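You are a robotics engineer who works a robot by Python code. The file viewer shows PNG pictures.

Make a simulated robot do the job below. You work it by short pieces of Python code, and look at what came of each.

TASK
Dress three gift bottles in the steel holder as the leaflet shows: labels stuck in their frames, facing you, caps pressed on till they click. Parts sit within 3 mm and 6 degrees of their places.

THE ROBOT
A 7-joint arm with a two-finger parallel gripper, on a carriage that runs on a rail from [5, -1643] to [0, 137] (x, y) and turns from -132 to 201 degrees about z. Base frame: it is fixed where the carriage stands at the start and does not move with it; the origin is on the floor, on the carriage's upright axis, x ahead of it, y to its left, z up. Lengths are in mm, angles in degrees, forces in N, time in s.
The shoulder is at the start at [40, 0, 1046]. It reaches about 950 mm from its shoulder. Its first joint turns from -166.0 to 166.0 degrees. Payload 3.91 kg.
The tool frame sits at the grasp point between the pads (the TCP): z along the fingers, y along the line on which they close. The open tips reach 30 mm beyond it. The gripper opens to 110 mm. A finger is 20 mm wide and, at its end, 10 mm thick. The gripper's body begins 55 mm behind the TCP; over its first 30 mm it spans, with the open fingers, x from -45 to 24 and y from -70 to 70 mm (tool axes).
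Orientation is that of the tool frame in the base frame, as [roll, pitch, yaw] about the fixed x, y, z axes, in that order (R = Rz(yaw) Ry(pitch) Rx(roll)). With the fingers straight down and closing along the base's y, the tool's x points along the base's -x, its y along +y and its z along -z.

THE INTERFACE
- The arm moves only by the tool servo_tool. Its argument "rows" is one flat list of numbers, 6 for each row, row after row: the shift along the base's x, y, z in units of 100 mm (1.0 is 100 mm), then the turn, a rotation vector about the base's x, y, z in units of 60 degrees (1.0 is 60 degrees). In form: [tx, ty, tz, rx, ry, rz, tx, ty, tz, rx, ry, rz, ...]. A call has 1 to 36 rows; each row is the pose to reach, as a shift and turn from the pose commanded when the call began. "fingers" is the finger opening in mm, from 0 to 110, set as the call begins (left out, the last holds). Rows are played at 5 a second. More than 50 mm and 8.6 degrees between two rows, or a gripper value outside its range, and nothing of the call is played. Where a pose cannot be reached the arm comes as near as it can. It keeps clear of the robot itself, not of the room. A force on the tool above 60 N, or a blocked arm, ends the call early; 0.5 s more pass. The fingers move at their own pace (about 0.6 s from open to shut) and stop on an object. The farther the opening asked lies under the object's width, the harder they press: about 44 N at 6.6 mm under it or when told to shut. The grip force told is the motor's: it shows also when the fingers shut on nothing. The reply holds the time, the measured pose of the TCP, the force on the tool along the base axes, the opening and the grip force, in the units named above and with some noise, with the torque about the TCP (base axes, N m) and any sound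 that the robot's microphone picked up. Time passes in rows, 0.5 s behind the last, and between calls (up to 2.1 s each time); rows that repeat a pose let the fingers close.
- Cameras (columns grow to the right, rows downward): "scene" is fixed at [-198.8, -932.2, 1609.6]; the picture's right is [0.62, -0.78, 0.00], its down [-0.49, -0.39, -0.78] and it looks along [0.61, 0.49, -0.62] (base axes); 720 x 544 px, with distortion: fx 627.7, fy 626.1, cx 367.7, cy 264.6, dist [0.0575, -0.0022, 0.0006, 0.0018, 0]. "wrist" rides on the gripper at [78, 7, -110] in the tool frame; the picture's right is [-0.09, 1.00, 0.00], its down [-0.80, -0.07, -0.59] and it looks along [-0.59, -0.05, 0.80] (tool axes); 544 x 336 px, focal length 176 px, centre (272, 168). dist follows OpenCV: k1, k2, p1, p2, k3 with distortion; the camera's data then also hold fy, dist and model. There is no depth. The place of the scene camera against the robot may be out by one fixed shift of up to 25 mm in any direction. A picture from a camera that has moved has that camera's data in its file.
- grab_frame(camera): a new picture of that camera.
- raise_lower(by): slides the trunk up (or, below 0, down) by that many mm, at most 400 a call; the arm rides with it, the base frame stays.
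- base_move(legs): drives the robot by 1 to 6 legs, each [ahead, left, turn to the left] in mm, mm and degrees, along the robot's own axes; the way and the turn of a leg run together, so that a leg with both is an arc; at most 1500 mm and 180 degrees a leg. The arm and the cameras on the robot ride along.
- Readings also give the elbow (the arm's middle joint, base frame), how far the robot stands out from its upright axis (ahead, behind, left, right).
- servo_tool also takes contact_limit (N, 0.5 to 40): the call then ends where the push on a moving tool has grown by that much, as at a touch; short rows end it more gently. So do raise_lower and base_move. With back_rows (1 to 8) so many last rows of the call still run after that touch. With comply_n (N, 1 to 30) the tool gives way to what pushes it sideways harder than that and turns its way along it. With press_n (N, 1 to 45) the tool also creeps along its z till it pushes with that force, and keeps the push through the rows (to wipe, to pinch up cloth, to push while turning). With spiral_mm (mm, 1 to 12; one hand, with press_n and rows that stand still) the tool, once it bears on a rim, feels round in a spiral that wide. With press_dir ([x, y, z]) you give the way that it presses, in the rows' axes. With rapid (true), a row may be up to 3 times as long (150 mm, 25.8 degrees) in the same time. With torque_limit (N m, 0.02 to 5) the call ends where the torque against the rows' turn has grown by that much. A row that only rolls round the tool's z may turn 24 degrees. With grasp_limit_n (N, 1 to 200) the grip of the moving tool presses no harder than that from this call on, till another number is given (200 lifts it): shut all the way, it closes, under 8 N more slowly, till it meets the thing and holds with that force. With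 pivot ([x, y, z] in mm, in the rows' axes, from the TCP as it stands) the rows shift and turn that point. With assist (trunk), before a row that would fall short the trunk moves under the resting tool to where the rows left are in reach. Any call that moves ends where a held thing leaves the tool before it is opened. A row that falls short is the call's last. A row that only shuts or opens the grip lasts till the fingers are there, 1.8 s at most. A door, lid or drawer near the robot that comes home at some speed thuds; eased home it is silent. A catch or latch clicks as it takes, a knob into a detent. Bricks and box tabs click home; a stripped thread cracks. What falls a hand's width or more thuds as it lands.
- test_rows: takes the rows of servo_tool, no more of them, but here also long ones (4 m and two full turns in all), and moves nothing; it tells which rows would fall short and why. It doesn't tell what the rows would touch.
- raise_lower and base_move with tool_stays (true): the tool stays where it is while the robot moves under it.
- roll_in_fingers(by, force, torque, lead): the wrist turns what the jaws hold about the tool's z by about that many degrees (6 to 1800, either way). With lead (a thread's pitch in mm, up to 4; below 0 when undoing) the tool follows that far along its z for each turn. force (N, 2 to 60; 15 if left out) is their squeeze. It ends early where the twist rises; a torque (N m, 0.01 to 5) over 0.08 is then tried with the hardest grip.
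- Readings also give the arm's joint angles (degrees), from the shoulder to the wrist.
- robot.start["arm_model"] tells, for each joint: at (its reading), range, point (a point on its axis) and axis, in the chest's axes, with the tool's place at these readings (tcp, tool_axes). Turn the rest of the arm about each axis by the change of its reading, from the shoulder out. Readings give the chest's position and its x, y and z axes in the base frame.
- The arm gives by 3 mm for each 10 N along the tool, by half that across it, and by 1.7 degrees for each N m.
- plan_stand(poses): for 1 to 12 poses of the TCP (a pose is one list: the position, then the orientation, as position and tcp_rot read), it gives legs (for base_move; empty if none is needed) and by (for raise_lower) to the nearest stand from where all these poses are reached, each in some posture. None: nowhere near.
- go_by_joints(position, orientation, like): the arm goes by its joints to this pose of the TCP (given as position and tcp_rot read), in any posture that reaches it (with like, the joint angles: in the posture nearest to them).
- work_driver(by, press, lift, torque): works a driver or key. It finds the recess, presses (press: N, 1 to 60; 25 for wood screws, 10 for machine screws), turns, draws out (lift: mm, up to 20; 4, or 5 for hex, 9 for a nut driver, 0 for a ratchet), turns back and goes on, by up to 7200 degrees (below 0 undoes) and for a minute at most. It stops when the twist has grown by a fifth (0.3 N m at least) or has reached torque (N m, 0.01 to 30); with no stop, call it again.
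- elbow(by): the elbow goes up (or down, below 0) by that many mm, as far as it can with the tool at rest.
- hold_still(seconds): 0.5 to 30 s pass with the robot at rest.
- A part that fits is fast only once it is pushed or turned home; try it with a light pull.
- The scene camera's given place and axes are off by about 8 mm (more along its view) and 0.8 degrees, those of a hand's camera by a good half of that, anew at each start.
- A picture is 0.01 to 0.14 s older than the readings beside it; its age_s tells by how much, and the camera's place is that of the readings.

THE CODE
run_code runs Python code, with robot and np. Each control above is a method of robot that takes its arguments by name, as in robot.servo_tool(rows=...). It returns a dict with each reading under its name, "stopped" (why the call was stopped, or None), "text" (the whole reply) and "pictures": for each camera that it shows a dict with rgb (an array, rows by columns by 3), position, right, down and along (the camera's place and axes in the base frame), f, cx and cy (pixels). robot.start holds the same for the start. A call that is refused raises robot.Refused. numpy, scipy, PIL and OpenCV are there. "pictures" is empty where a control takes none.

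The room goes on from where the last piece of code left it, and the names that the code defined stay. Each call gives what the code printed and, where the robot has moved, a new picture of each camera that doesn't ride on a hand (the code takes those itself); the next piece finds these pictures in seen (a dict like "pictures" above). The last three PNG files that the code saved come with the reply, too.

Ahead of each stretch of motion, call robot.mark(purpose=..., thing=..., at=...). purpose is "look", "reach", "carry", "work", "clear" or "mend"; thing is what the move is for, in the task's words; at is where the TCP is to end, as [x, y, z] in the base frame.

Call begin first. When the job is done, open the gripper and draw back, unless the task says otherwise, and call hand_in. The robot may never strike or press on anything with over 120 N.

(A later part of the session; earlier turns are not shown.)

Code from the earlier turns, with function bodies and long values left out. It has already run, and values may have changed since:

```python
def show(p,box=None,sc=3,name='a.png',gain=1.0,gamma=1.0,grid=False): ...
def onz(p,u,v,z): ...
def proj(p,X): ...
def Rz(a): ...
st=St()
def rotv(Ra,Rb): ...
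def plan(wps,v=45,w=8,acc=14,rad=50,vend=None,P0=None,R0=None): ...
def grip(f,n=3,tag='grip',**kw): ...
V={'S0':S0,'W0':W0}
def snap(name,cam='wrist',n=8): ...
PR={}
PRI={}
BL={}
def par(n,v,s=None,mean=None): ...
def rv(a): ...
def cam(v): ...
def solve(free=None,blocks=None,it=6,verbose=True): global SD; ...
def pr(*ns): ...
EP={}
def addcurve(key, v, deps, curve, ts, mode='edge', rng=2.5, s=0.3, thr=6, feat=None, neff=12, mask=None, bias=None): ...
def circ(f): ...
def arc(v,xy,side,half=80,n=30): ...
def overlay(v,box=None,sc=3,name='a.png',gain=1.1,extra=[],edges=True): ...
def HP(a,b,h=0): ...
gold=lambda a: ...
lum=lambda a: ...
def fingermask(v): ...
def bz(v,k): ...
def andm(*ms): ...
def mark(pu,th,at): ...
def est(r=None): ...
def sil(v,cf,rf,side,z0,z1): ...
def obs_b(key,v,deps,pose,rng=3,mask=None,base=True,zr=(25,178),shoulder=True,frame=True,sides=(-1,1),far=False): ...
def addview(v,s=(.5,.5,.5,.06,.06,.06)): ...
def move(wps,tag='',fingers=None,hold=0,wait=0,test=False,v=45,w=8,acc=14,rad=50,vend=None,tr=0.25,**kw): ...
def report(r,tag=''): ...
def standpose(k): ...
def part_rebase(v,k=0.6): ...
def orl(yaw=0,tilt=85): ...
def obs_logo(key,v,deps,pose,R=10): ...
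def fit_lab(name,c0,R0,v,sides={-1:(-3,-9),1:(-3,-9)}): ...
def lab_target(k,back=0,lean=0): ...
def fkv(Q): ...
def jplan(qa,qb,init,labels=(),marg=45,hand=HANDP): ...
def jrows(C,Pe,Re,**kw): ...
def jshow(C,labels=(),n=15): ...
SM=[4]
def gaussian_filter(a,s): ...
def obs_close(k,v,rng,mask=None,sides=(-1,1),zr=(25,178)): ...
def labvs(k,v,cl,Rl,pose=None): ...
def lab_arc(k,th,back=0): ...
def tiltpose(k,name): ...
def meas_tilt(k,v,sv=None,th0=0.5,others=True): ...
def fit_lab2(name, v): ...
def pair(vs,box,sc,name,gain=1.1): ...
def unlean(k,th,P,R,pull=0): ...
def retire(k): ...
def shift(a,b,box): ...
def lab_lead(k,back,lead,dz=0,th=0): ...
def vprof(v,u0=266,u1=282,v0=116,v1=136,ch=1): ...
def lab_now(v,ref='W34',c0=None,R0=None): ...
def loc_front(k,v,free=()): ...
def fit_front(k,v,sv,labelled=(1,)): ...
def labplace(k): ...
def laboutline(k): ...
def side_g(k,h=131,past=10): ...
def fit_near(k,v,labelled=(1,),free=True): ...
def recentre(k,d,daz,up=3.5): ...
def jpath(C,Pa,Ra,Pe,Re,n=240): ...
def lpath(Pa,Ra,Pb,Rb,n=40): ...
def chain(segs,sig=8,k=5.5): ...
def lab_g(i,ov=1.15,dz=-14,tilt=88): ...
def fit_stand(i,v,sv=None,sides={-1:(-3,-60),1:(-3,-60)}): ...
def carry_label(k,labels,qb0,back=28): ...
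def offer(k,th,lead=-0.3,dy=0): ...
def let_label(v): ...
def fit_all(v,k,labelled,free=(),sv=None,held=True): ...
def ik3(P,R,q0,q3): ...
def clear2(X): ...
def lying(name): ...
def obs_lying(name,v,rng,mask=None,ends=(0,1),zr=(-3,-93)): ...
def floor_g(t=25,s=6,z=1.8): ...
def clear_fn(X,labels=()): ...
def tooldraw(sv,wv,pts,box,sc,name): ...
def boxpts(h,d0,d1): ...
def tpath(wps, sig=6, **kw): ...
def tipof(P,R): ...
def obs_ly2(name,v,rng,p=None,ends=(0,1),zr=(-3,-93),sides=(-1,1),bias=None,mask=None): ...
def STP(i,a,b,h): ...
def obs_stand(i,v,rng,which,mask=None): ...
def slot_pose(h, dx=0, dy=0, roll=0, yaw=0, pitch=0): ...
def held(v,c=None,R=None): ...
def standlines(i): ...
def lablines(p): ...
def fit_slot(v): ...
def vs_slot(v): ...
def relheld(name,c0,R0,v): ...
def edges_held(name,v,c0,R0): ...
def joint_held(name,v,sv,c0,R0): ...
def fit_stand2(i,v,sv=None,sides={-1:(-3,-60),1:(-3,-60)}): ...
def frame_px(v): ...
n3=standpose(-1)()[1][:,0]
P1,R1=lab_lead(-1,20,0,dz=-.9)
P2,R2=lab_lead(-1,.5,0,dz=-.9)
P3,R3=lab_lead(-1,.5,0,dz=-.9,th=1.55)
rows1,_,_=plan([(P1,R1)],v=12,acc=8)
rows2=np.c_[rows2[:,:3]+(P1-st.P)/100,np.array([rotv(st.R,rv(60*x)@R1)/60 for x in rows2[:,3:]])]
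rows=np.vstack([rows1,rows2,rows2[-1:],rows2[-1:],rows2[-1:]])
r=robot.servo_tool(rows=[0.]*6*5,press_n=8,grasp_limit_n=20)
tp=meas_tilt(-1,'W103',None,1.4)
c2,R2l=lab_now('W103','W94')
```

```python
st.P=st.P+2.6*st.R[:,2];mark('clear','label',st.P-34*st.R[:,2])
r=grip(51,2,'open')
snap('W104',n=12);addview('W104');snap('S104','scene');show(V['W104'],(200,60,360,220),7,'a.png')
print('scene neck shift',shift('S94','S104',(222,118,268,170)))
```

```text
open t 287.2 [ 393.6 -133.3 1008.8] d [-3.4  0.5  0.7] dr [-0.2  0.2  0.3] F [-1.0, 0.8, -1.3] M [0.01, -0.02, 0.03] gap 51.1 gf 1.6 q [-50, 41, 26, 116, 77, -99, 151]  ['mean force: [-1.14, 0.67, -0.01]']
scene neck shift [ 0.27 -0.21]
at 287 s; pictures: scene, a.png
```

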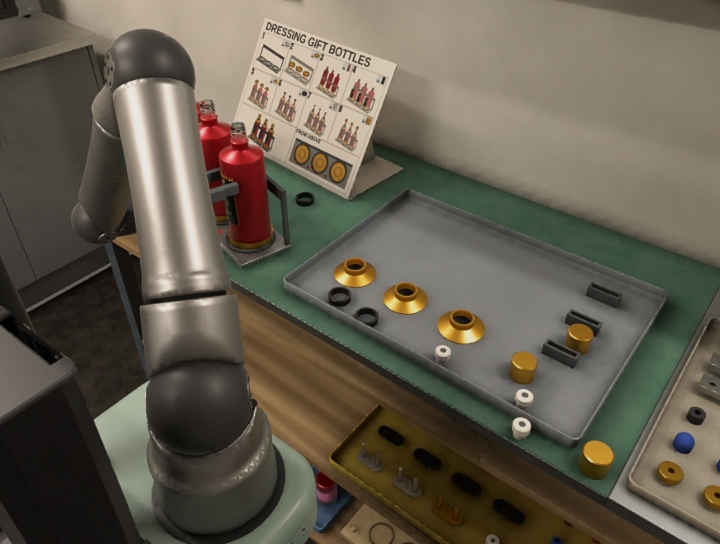

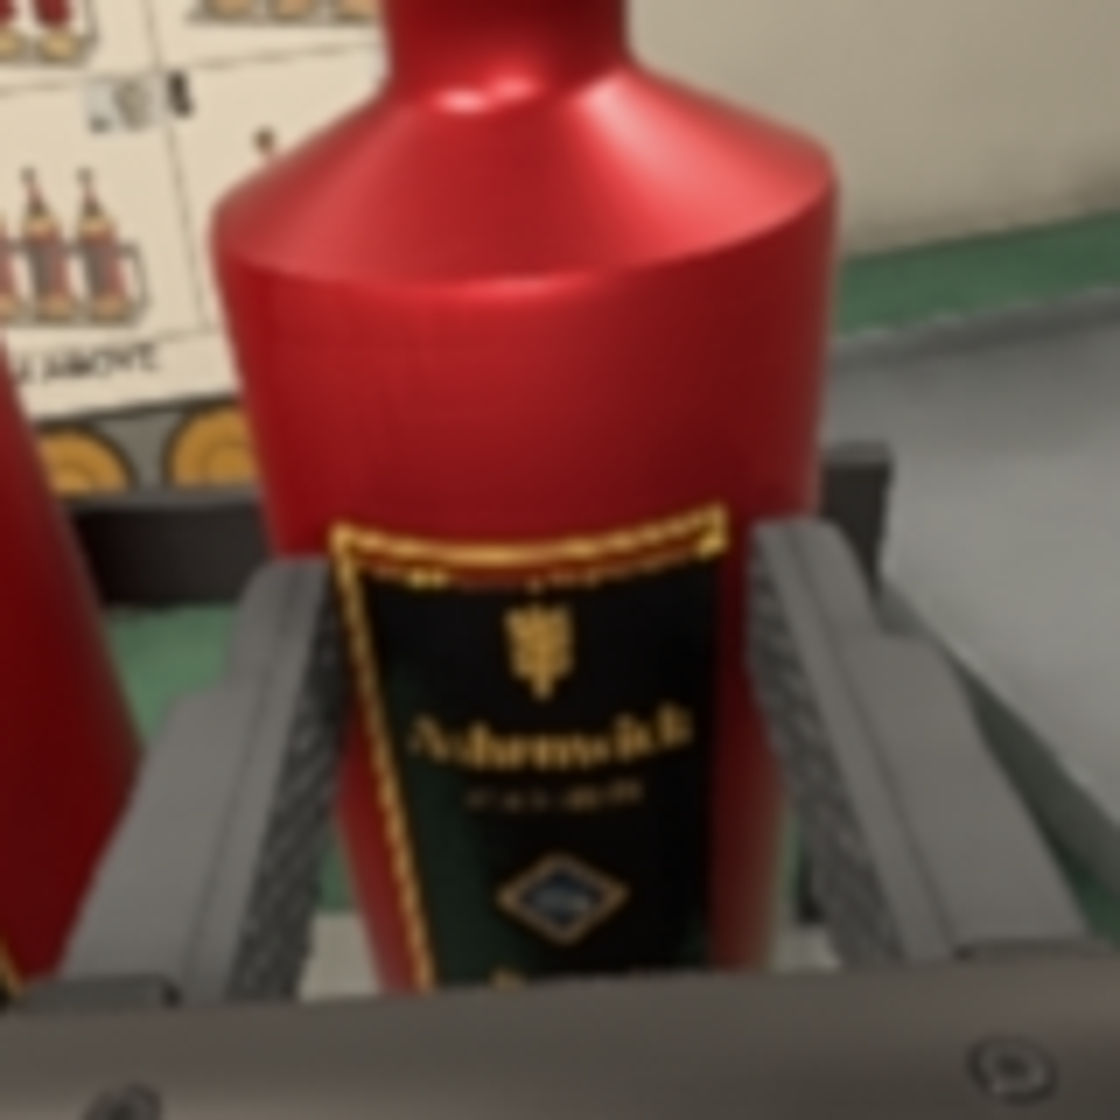

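```python
st.P=est()+[.3,-.3,0]
D=3*n3;rows=np.array([np.r_[D*s/100,0,0,0] for s in(.35,.7,1)])
r=robot.servo_tool(rows=rows.ravel().tolist());st.P=st.P+D;report(r,'clear')
snap('W105',n=12);addview('W105');snap('S105','scene',n=16)
print('scene shift against S71: neck',shift('S71','S105',(222,118,268,170)),'base',shift('S71','S105',(228,225,278,256)))
retire(-1);PRI['sb-1']=(PR['sb-1'].copy(),np.array([1.5,1.5,.5]))
fit_all('W105',-1,(0,1,-1),['sb-1'],held=False)
overlay('W105',(200,40,380,220),7,'a.png',extra=laboutline(-1))
# scene-only estimates of the three bottles against the holder
keep={k:PR[k].copy() for k in('sb-1','sb0','sb1')}
def scene_b(k,sv):
    nm='tmpb';par(nm,PR['sb%d'%k][:2],[3,3]);pose=lambda:(HP(0,k*PR['Hd'][0],PR['hbz'][0])+np.r_[PR[nm],0],Rz(PR['sb%d'%k][2]))
    for rng in(2,1.2):
        SM[0]=4;obs_b(nm,sv,[nm],pose,rng,base=False,frame=False,sides=(),zr=(156,180))
        obs_b(nm+'x',sv,[nm],pose,rng,base=False,frame=False,shoulder=False,sides=(-1,),zr=(158,181))
        if k==-1: obs_b(nm+'y',sv,[nm],pose,rng,base=False,frame=False,shoulder=False,sides=(1,),zr=(25,181))
        solve(free=[nm],verbose=False)
    for key in [key for key in BL if nm in BL[key][0]]: BL.pop(key);EP.pop(key,None)
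    return PR[nm].round(2)
for sv in('S71','S75','S105'): print(sv,[scene_b(k,sv).tolist() for k in((1,0,-1) if sv!='S105' else (-1,))])
```

```text
clear t 288.3 [ 394.8 -133.7 1007.7] d [ 3.8 -0.8 -1.1] dr [-0.2  0.2  0.4] F [-1.6, 0.8, 2.1] M [0.01, -0.03, 0.06] gap 51.0 gf 0.9 q [-49, 41, 26, 116, 77, -98, 151]  
scene shift against S71: neck [ 0.52 -0.5 ] base [ 0.25 -0.15]
{'sb-1': [4.13, -1.85, 166.23]} [-0.11 -0.16 -0.12  0.07 -0.03 -0.01]
S71 [[-1.6, -0.61], [1.25, -2.24], [1.75, -2.47]]
S75 [[-1.61, -0.66], [1.14, -2.48], [2.07, -2.41]]
S105 [[4.53, -2.31]]
at 288 s; pictures: scene, a.png
```

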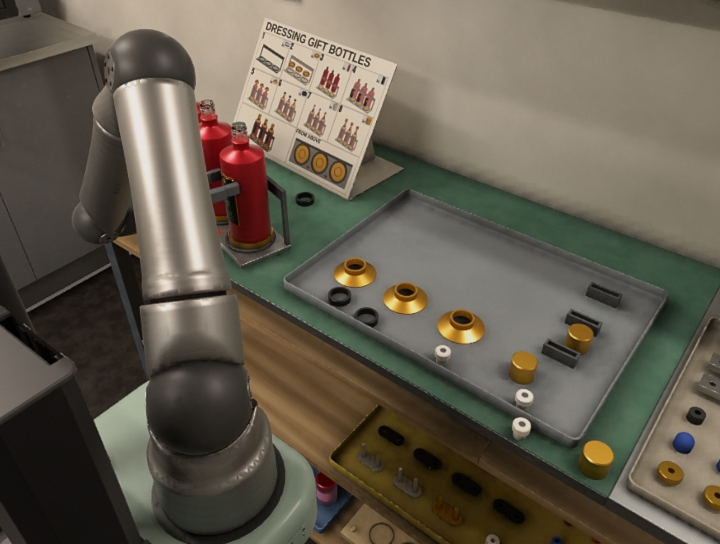

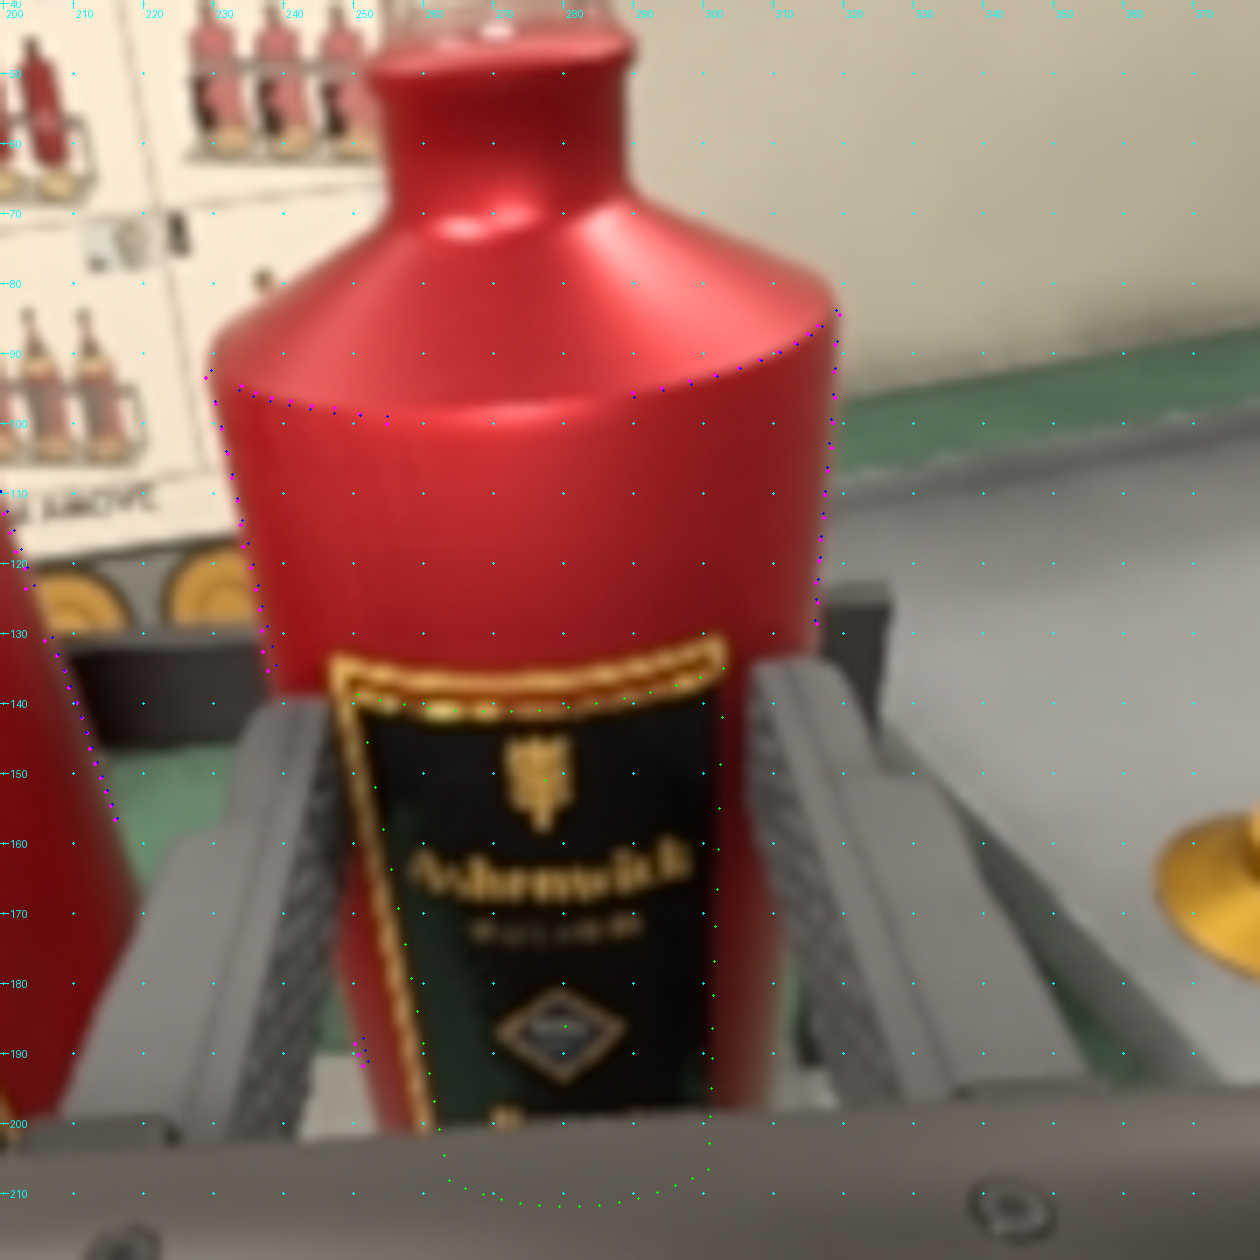

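```python
PR['sb-1']=keep['sb-1']*0+[1.9,-1.0,166.23];retire(-1)
st.P=est()
D=6*n3+[0,0,-.5];rows=np.array([np.r_[D*s/100,0,0,0] for s in(.2,.4,.65,1)])
r=robot.servo_tool(rows=rows.ravel().tolist());st.P=st.P+D;report(r,'clear')
snap('W106',n=12);addview('W106');snap('S106','scene',n=16)
print('scene shift against S71: neck',shift('S71','S106',(222,118,268,170)),'base',shift('S71','S106',(228,225,278,256)))
PRI['sb-1']=(PR['sb-1'].copy(),np.array([1.5,1.5,.5]))
fit_all('W106',-1,(0,1,-1),['sb-1'],held=False)
overlay('W106',(200,40,380,220),7,'a.png',extra=laboutline(-1));print(scene_b(-1,'S106'))
# the holder's rings against the coasters and bottles in the scene picture
def ringlines(k):
    c=HP(0,k*PR['Hd'][0]);t=np.linspace(0,2*np.pi,40)
    return [c+np.c_[r*np.cos(t),r*np.sin(t),h+0*t] for r,h in((49.07,0),(49.07,5))]+[standpose(k)()[0]+np.c_[39.2*np.cos(t),39.2*np.sin(t),14.3+0*t]]
overlay('S106',(215,200,300,275),14,'b.png',gain=1.6,extra=ringlines(-1))
```

```text
clear t 289.3 [ 390.  -132.6 1007.9] d [ 1.1 -0.4  0.7] dr [-0.2  0.2  0.2] F [0.8, -0.3, -0.2] M [-0.05, 0.0, -0.02] gap 50.7 gf 0.0 q [-50, 41, 26, 116, 78, -99, 151]  
scene shift against S71: neck [ 0.16 -0.15] base [ 0.19 -0.14]
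{'sb-1': [1.43, -0.76, 166.23]} [-0.48 -0.18 -0.01  0.03 -0.02  0.01]
[ 2.44 -2.21]
at 289 s; pictures: scene, a.png, b.png
```

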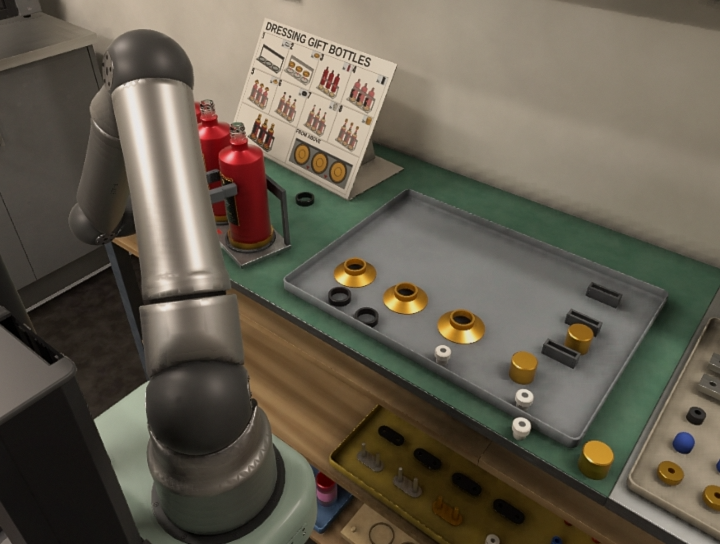

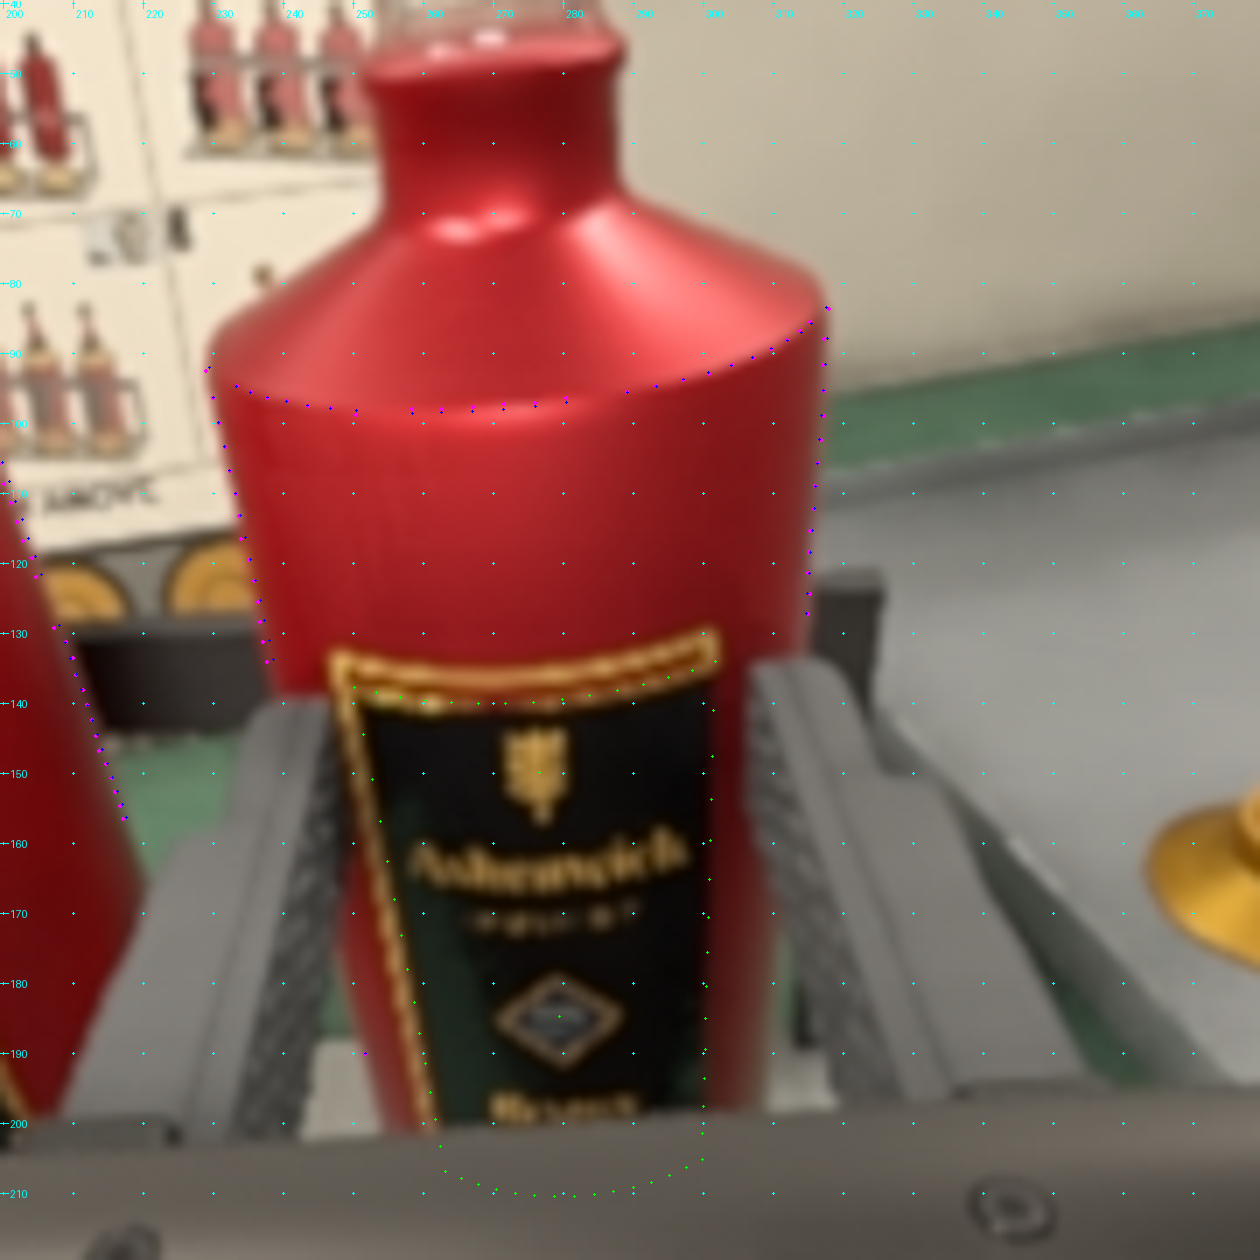

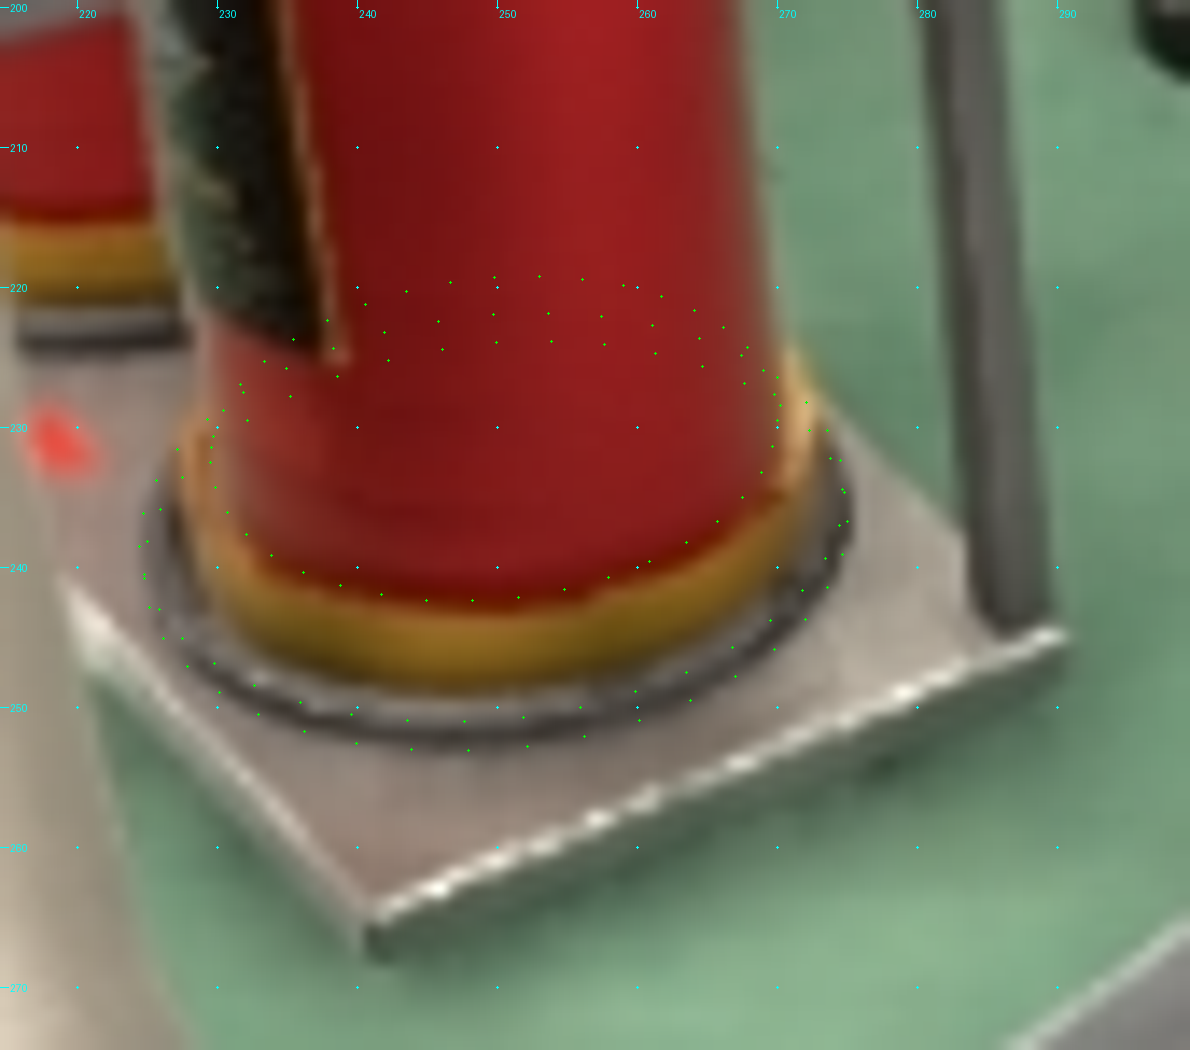

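```python
part_rebase('W106',.5)
Rg=orl(PR['sb-1'][2]-180,90);Pg=standpose(-1)()[0]+[0,0,138]-20*Rg[:,2];mark('mend','bottle',Pg)
r=move([(Pg,Rg)],'to bottle',fingers=90,v=18,acc=7,wait=3)
snap('W107',n=12);addview('W107');snap('S107','scene',n=16)
fit_near(-1,'W107',labelled=(1,0,-1));overlay('W107',(0,0,364,280),3.8,'a.png',extra=laboutline(-1));print(shift('S106','S107',(222,118,268,165)))
```

```text
to bottle t 291.5 [ 432.8 -141.7 1004.8] d [0.4 0.5 0.5] dr [-0.2  0.3 -0.1] F [0.1, -0.2, 0.2] M [-0.02, -0.01, -0.02] gap 89.7 gf 0.0 q [-48, 42, 22, 114, 73, -98, 151]  
[  1.36  -0.7  166.23] [ 0.2  -0.48  0.12  0.04 -0.03 -0.  ]
bottle in tool [-7.53  0.02 19.37] tool [ 433.  -142.2 1004.9] cmd [ 432.5 -142.  1004.4]
[-0.  0.]
at 292 s; pictures: scene, a.png
```

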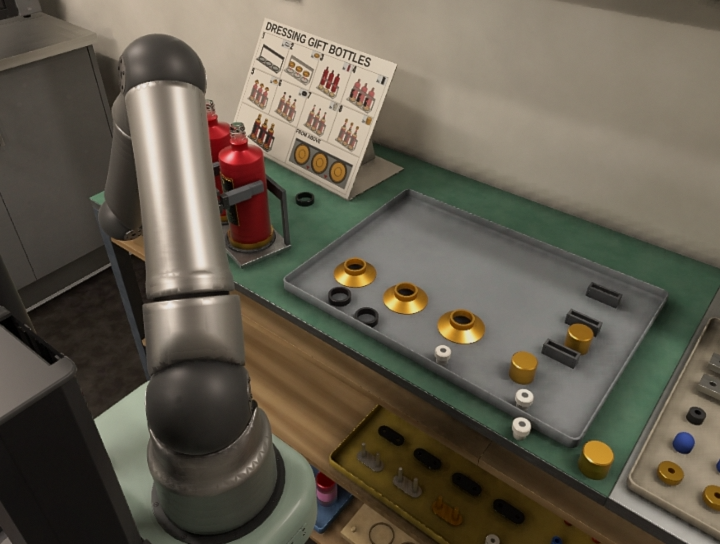

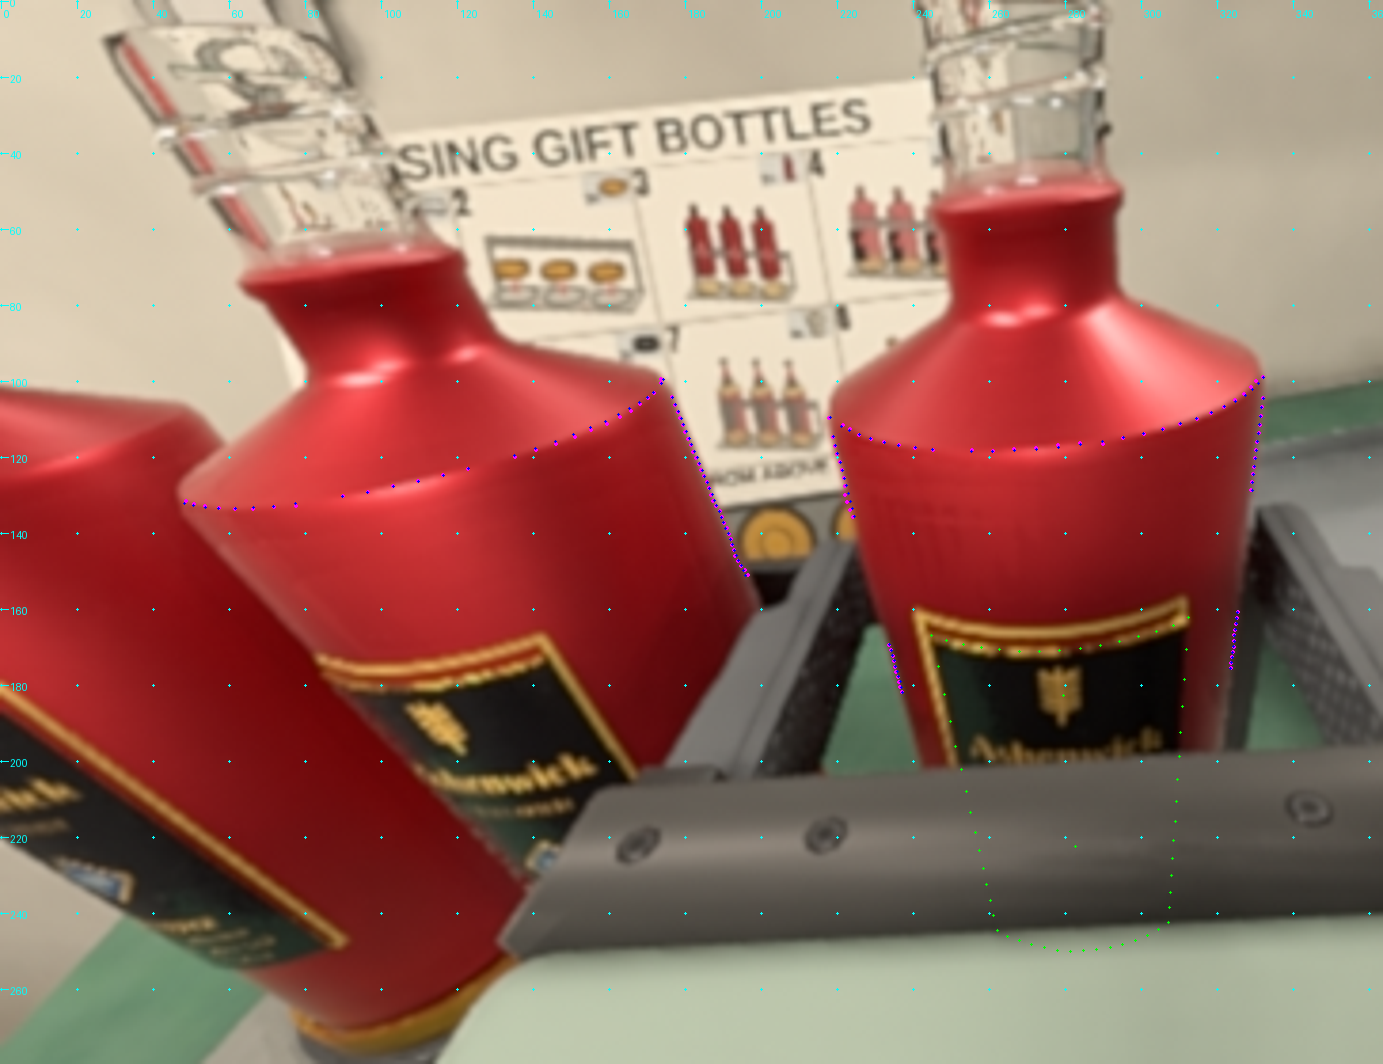

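```python
def recentre(k,d,daz,up=3.0,end=-1.3):
    c=standpose(k)()[0];c=np.r_[c[:2],st.P[2]];Q=Rz(daz)
    P1=c+Q@(st.P-c)+np.r_[d,0];R1=Q@st.R;mark('mend','bottle',P1)
    grip(30,2,grasp_limit_n=35)
    D=P1-st.P;w=rotv(st.R,R1)
    rows=np.array([np.r_[(D*s+[0,0,z])/100,w*s/60] for s,z in((0,up*.6),(.35,up),(.85,up),(1,up*.5),(1,0),(1,end))])
    r=robot.servo_tool(rows=rows.ravel().tolist());st.P,st.R=P1+[0,0,end],R1;report(r,'shift')
recentre(-1,[-2.2,.8],-2.0)
snap('W108',n=12);addview('W108');snap('S108','scene',n=16)
retire(-1);PR['sb-1']=PR['sb-1']+[-2,.8,-2];PRI['sb-1']=(PR['sb-1'].copy(),np.array([2,2,.5]))
fit_near(-1,'W108',labelled=(1,0,-1));print('scene shift: neck',shift('S106','S108',(222,118,268,165)),'base',shift('S106','S108',(228,225,278,256)))
c=cam('S108');X=standpose(-1)()[0];print('px per mm',[(proj(c,[X+[0,0,200]+e])-proj(c,[X+[0,0,200]]))[0].round(2) for e in np.eye(3)])
```

```text
grip t 292.5 [ 432.7 -141.4 1004.8] d [0.2 0.6 0.3] dr [ 0.1 -0.1  0.1] F [0.1, 0.1, 0.7] M [0.03, 0.0, -0.06] gap 79.3 gf 34.6 q [-48, 42, 22, 114, 73, -98, 151]  ['mean force: [0.0, -0.04, 0.02]']
shift t 294.1 [ 430.9 -139.7 1004.4] d [0.4 0.9 1.2] dr [ 0.1 -0.1 -0.3] F [-1.8, 1.6, 5.8] M [-0.02, -0.06, -0.04] gap 79.3 gf 34.6 q [-48, 43, 22, 112, 75, -99, 151]  
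[ -1.13   1.34 164.23] [-0.08  0.42  0.15  0.02 -0.02  0.01]
bottle in tool [-7.22  0.22 19.22] tool [ 430.9 -139.3 1004.5] cmd [ 430.5 -140.6 1003.1]
scene shift: neck [-0.59  0.36] base [-0.79  0.39]
px per mm [array([ 0.42, -0.21]), array([-0.39, -0.17]), array([-0.07, -0.51])]
at 294 s; pictures: scene
```

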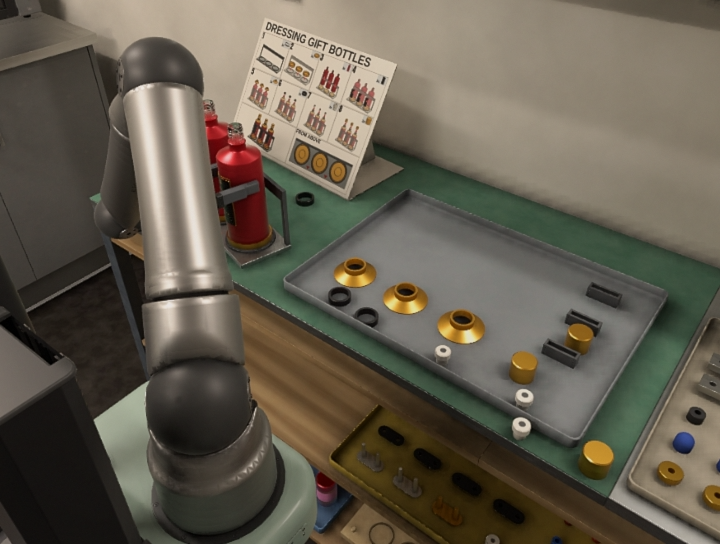

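```python
show(V['W80'],(80,0,340,125),5.4,'a.png',gain=1.3,grid=20)
show(V['W84'],(340,35,544,165),7,'b.png',gain=1.3,grid=20)
show(V['W84'],(160,15,400,130),6,'c.png',gain=1.1,grid=20)
```

```text
at 294 s; pictures: a.png, b.png, c.png
```

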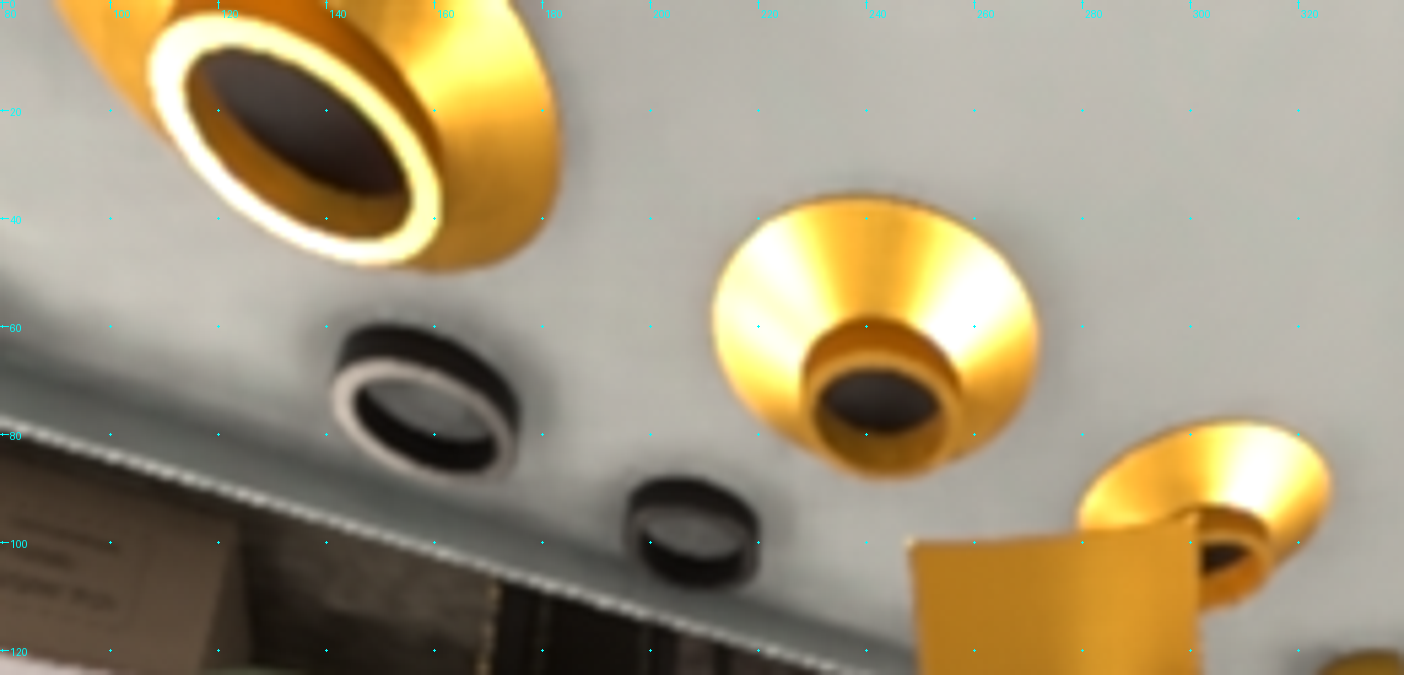

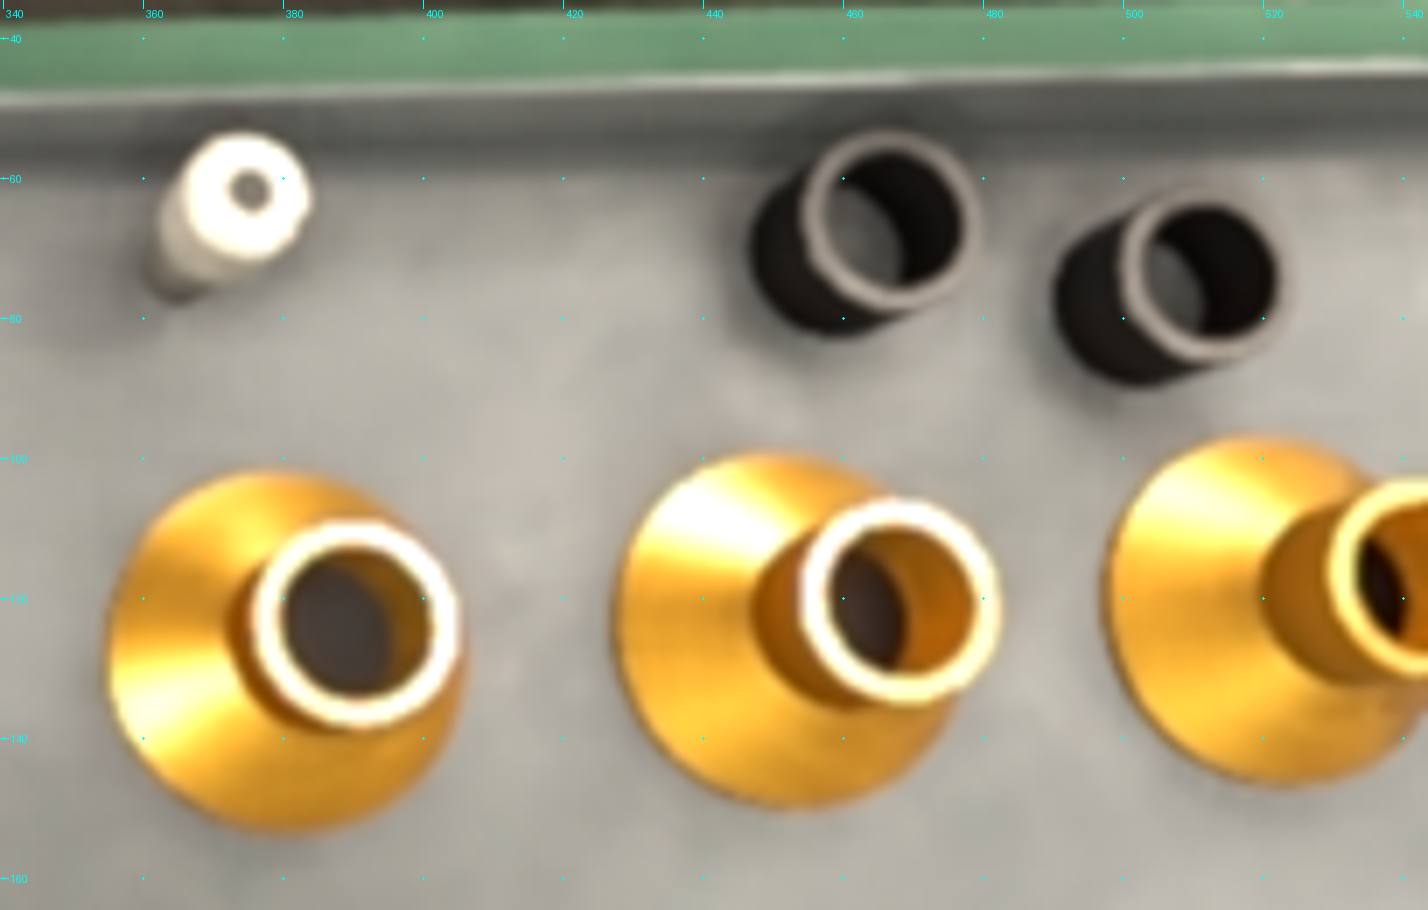

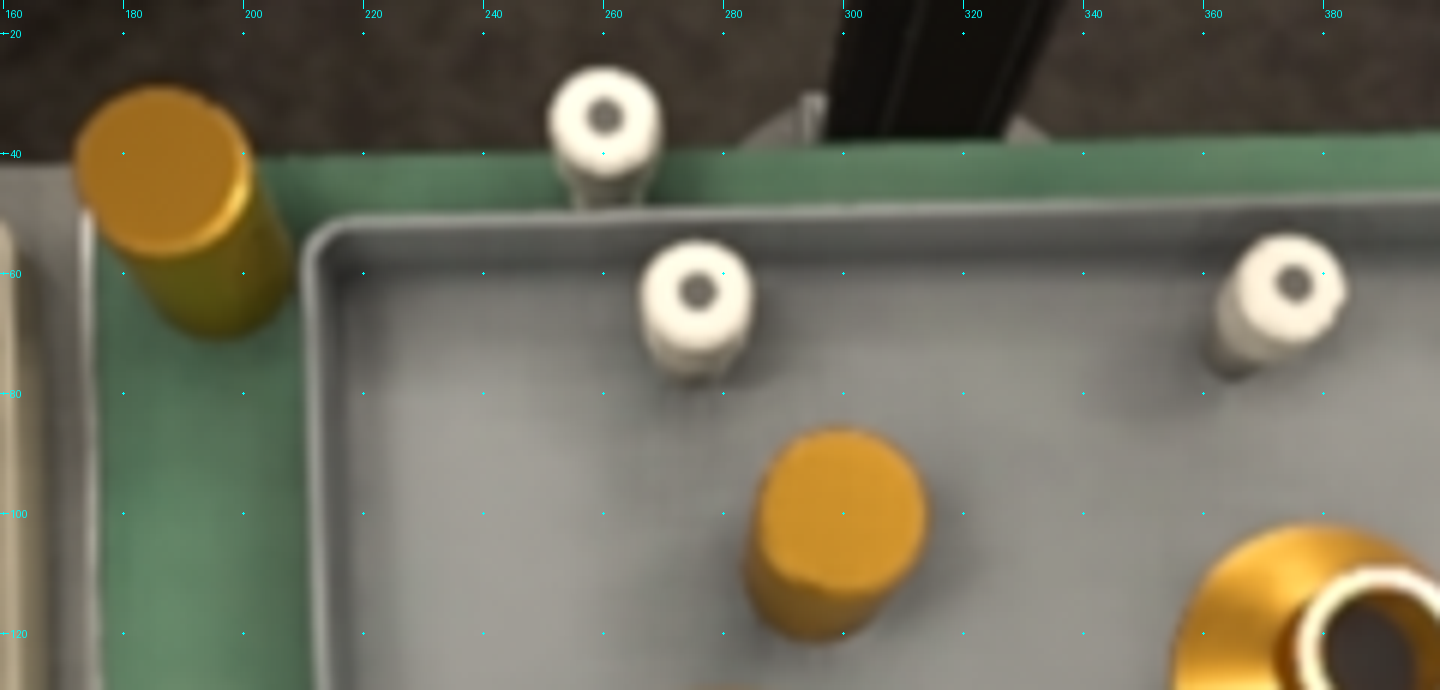

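```python
FULL=np.linspace(0,2*np.pi,40,endpoint=False)
par('conec',[2.0,13],[1,3]);par('rgd',[18.2,2,12],[2,1,3])
for i,p in enumerate([(425,-394),(413,-465),(622,-132)]): par('rg%d'%i,p,[6,6])
def zring(i): return PR['ztab'][0] if i==2 else PR['ztray'][0]
def obs_cone(i,v,rng,mask=None,base=True,top=True):
    n='cone%d'%i;m=andm(fingermask(v),mask,lambda U:U[:,0]>-1);D=[n,'ztray','coned','conec'];z=lambda:PR['ztray'][0]
    if base: addcurve(n+'base',v,D,circ(lambda:(*PR[n],z()+.5,PR['coned'][0])),arc(v,PR[n],'near',100),'edge',rng,feat=gold,mask=m,bias=bz(v,'gold'))
    if top:
        addcurve(n+'in',v,D,circ(lambda:(*PR[n],z()+PR['coned'][1],PR['coned'][2]-PR['conec'][0])),arc(v,PR[n],'near',60),'edge',min(rng,1.2),feat=lambda a:a[...,0],mask=m,neff=5)
        addcurve(n+'out',v,D,circ(lambda:(*PR[n],z()+PR['coned'][1],PR['coned'][2]+PR['conec'][0])),arc(v,PR[n],'near',60),'edge',min(rng,1.2),feat=lambda a:a[...,1],mask=m,neff=5)
        addcurve(n+'cb',v,D,circ(lambda:(*PR[n],z()+PR['conec'][1],PR['coned'][2]+PR['conec'][0])),arc(v,PR[n],'near',60),'edge',rng,feat=lambda a:a[...,1],mask=m,neff=5)
        addcurve(n+'mid',v,D,circ(lambda:(*PR[n],z()+PR['coned'][1],PR['coned'][2])),FULL,'bright',rng,feat=lambda a:a[...,1],mask=m,neff=8)
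def obs_ring(i,v,rng,mask=None,base=True):
    n='rg%d'%i;m=andm(fingermask(v),mask,lambda U:U[:,0]>-1);D=[n,'ztray','ztab','rgd'];G=lambda:PR['rgd']
    if base: addcurve(n+'base',v,D,circ(lambda:(*PR[n],zring(i)+.2,G()[0]+G()[1])),arc(v,PR[n],'near',75),'edge',rng,feat=lum,mask=m,neff=6,thr=3)
    addcurve(n+'midn',v,D,circ(lambda:(*PR[n],zring(i)+G()[2],G()[0])),arc(v,PR[n],'near',50),'bright',rng,feat=lum,mask=m,neff=5,thr=2)
    addcurve(n+'inf',v,D,circ(lambda:(*PR[n],zring(i)+G()[2],G()[0]-G()[1])),arc(v,PR[n],'far',70),'edge',min(rng,1.5),feat=lum,mask=m,neff=5,thr=3)
    for s in(-1,1): addcurve(n+'sil%d'%s,v,D,sil(v,lambda:PR[n],lambda:G()[0]+G()[1],s,zring(i)+2,zring(i)+9),np.linspace(0,1,8),'edge',rng,feat=lum,mask=m,neff=3,thr=3)
# first guesses from the scene picture
for i,uv in enumerate([(339.3,293.5),(366,314),(304.5,196.5)]):
    X=onz(cam('S106'),*uv,zring(i)+12);par('rg%d'%i,X[:2],[4,4]);print(X.round(1))
m80=lambda U:~((U[:,0]>245)&(U[:,0]<303)&(U[:,1]>93))
for rng in(3,2,1.3):
    for i in range(3):
        obs_cone(i,'W84',rng)
        if i<2: obs_cone(i,'W80',rng,m80);obs_ring(i,'W84',rng);obs_ring(i,'W80',rng);obs_ring(i,'W71',rng)
        obs_ring(i,'S106',min(rng,2),base=i!=1)
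    solve(free=['v_W80','v_W84','conec','coned','rgd','rg0','rg1','rg2','cone0','cone1','cone2'],verbose=False)
pr('coned','conec','rgd','rg0','rg1','rg2','cone0','cone1','cone2')
for v in('W80','W84'): print((PR['v_'+v]-PRI['v_'+v][0]).round(2))
overlay('W84',(340,35,544,165),7,'a.png',gain=1.3);overlay('W80',(80,0,340,125),5.4,'b.png',gain=1.3);overlay('S106',(280,180,400,335),7,'c.png',gain=1.6)
```

```text
[ 428.4 -394.9  867.3]
[ 416.  -464.5  867.3]
[ 630.1 -128.4  863.8]
coned [40.43 21.97 18.29] +- [0.02 0.07 0.04]
conec [ 2.43 12.06] +- [0.06 0.15]
rgd [18.21  1.81 11.96] +- [0.06 0.07 0.09]
rg0 [ 428.68 -394.66] +- [0.11 0.1 ]
rg1 [ 414.94 -465.5 ] +- [0.12 0.11]
rg2 [ 631.05 -127.03] +- [0.35 0.35]
cone0 [ 500.84 -371.69] +- [0.04 0.05]
cone1 [ 501.15 -486.57] +- [0.04 0.04]
cone2 [ 501.52 -601.5 ] +- [0.04 0.05]
[-1.   -1.58  0.75 -0.04  0.   -0.05]
[-0.83 -1.14 -0.4   0.17 -0.04 -0.01]
at 294 s; pictures: a.png, b.png, c.png
```

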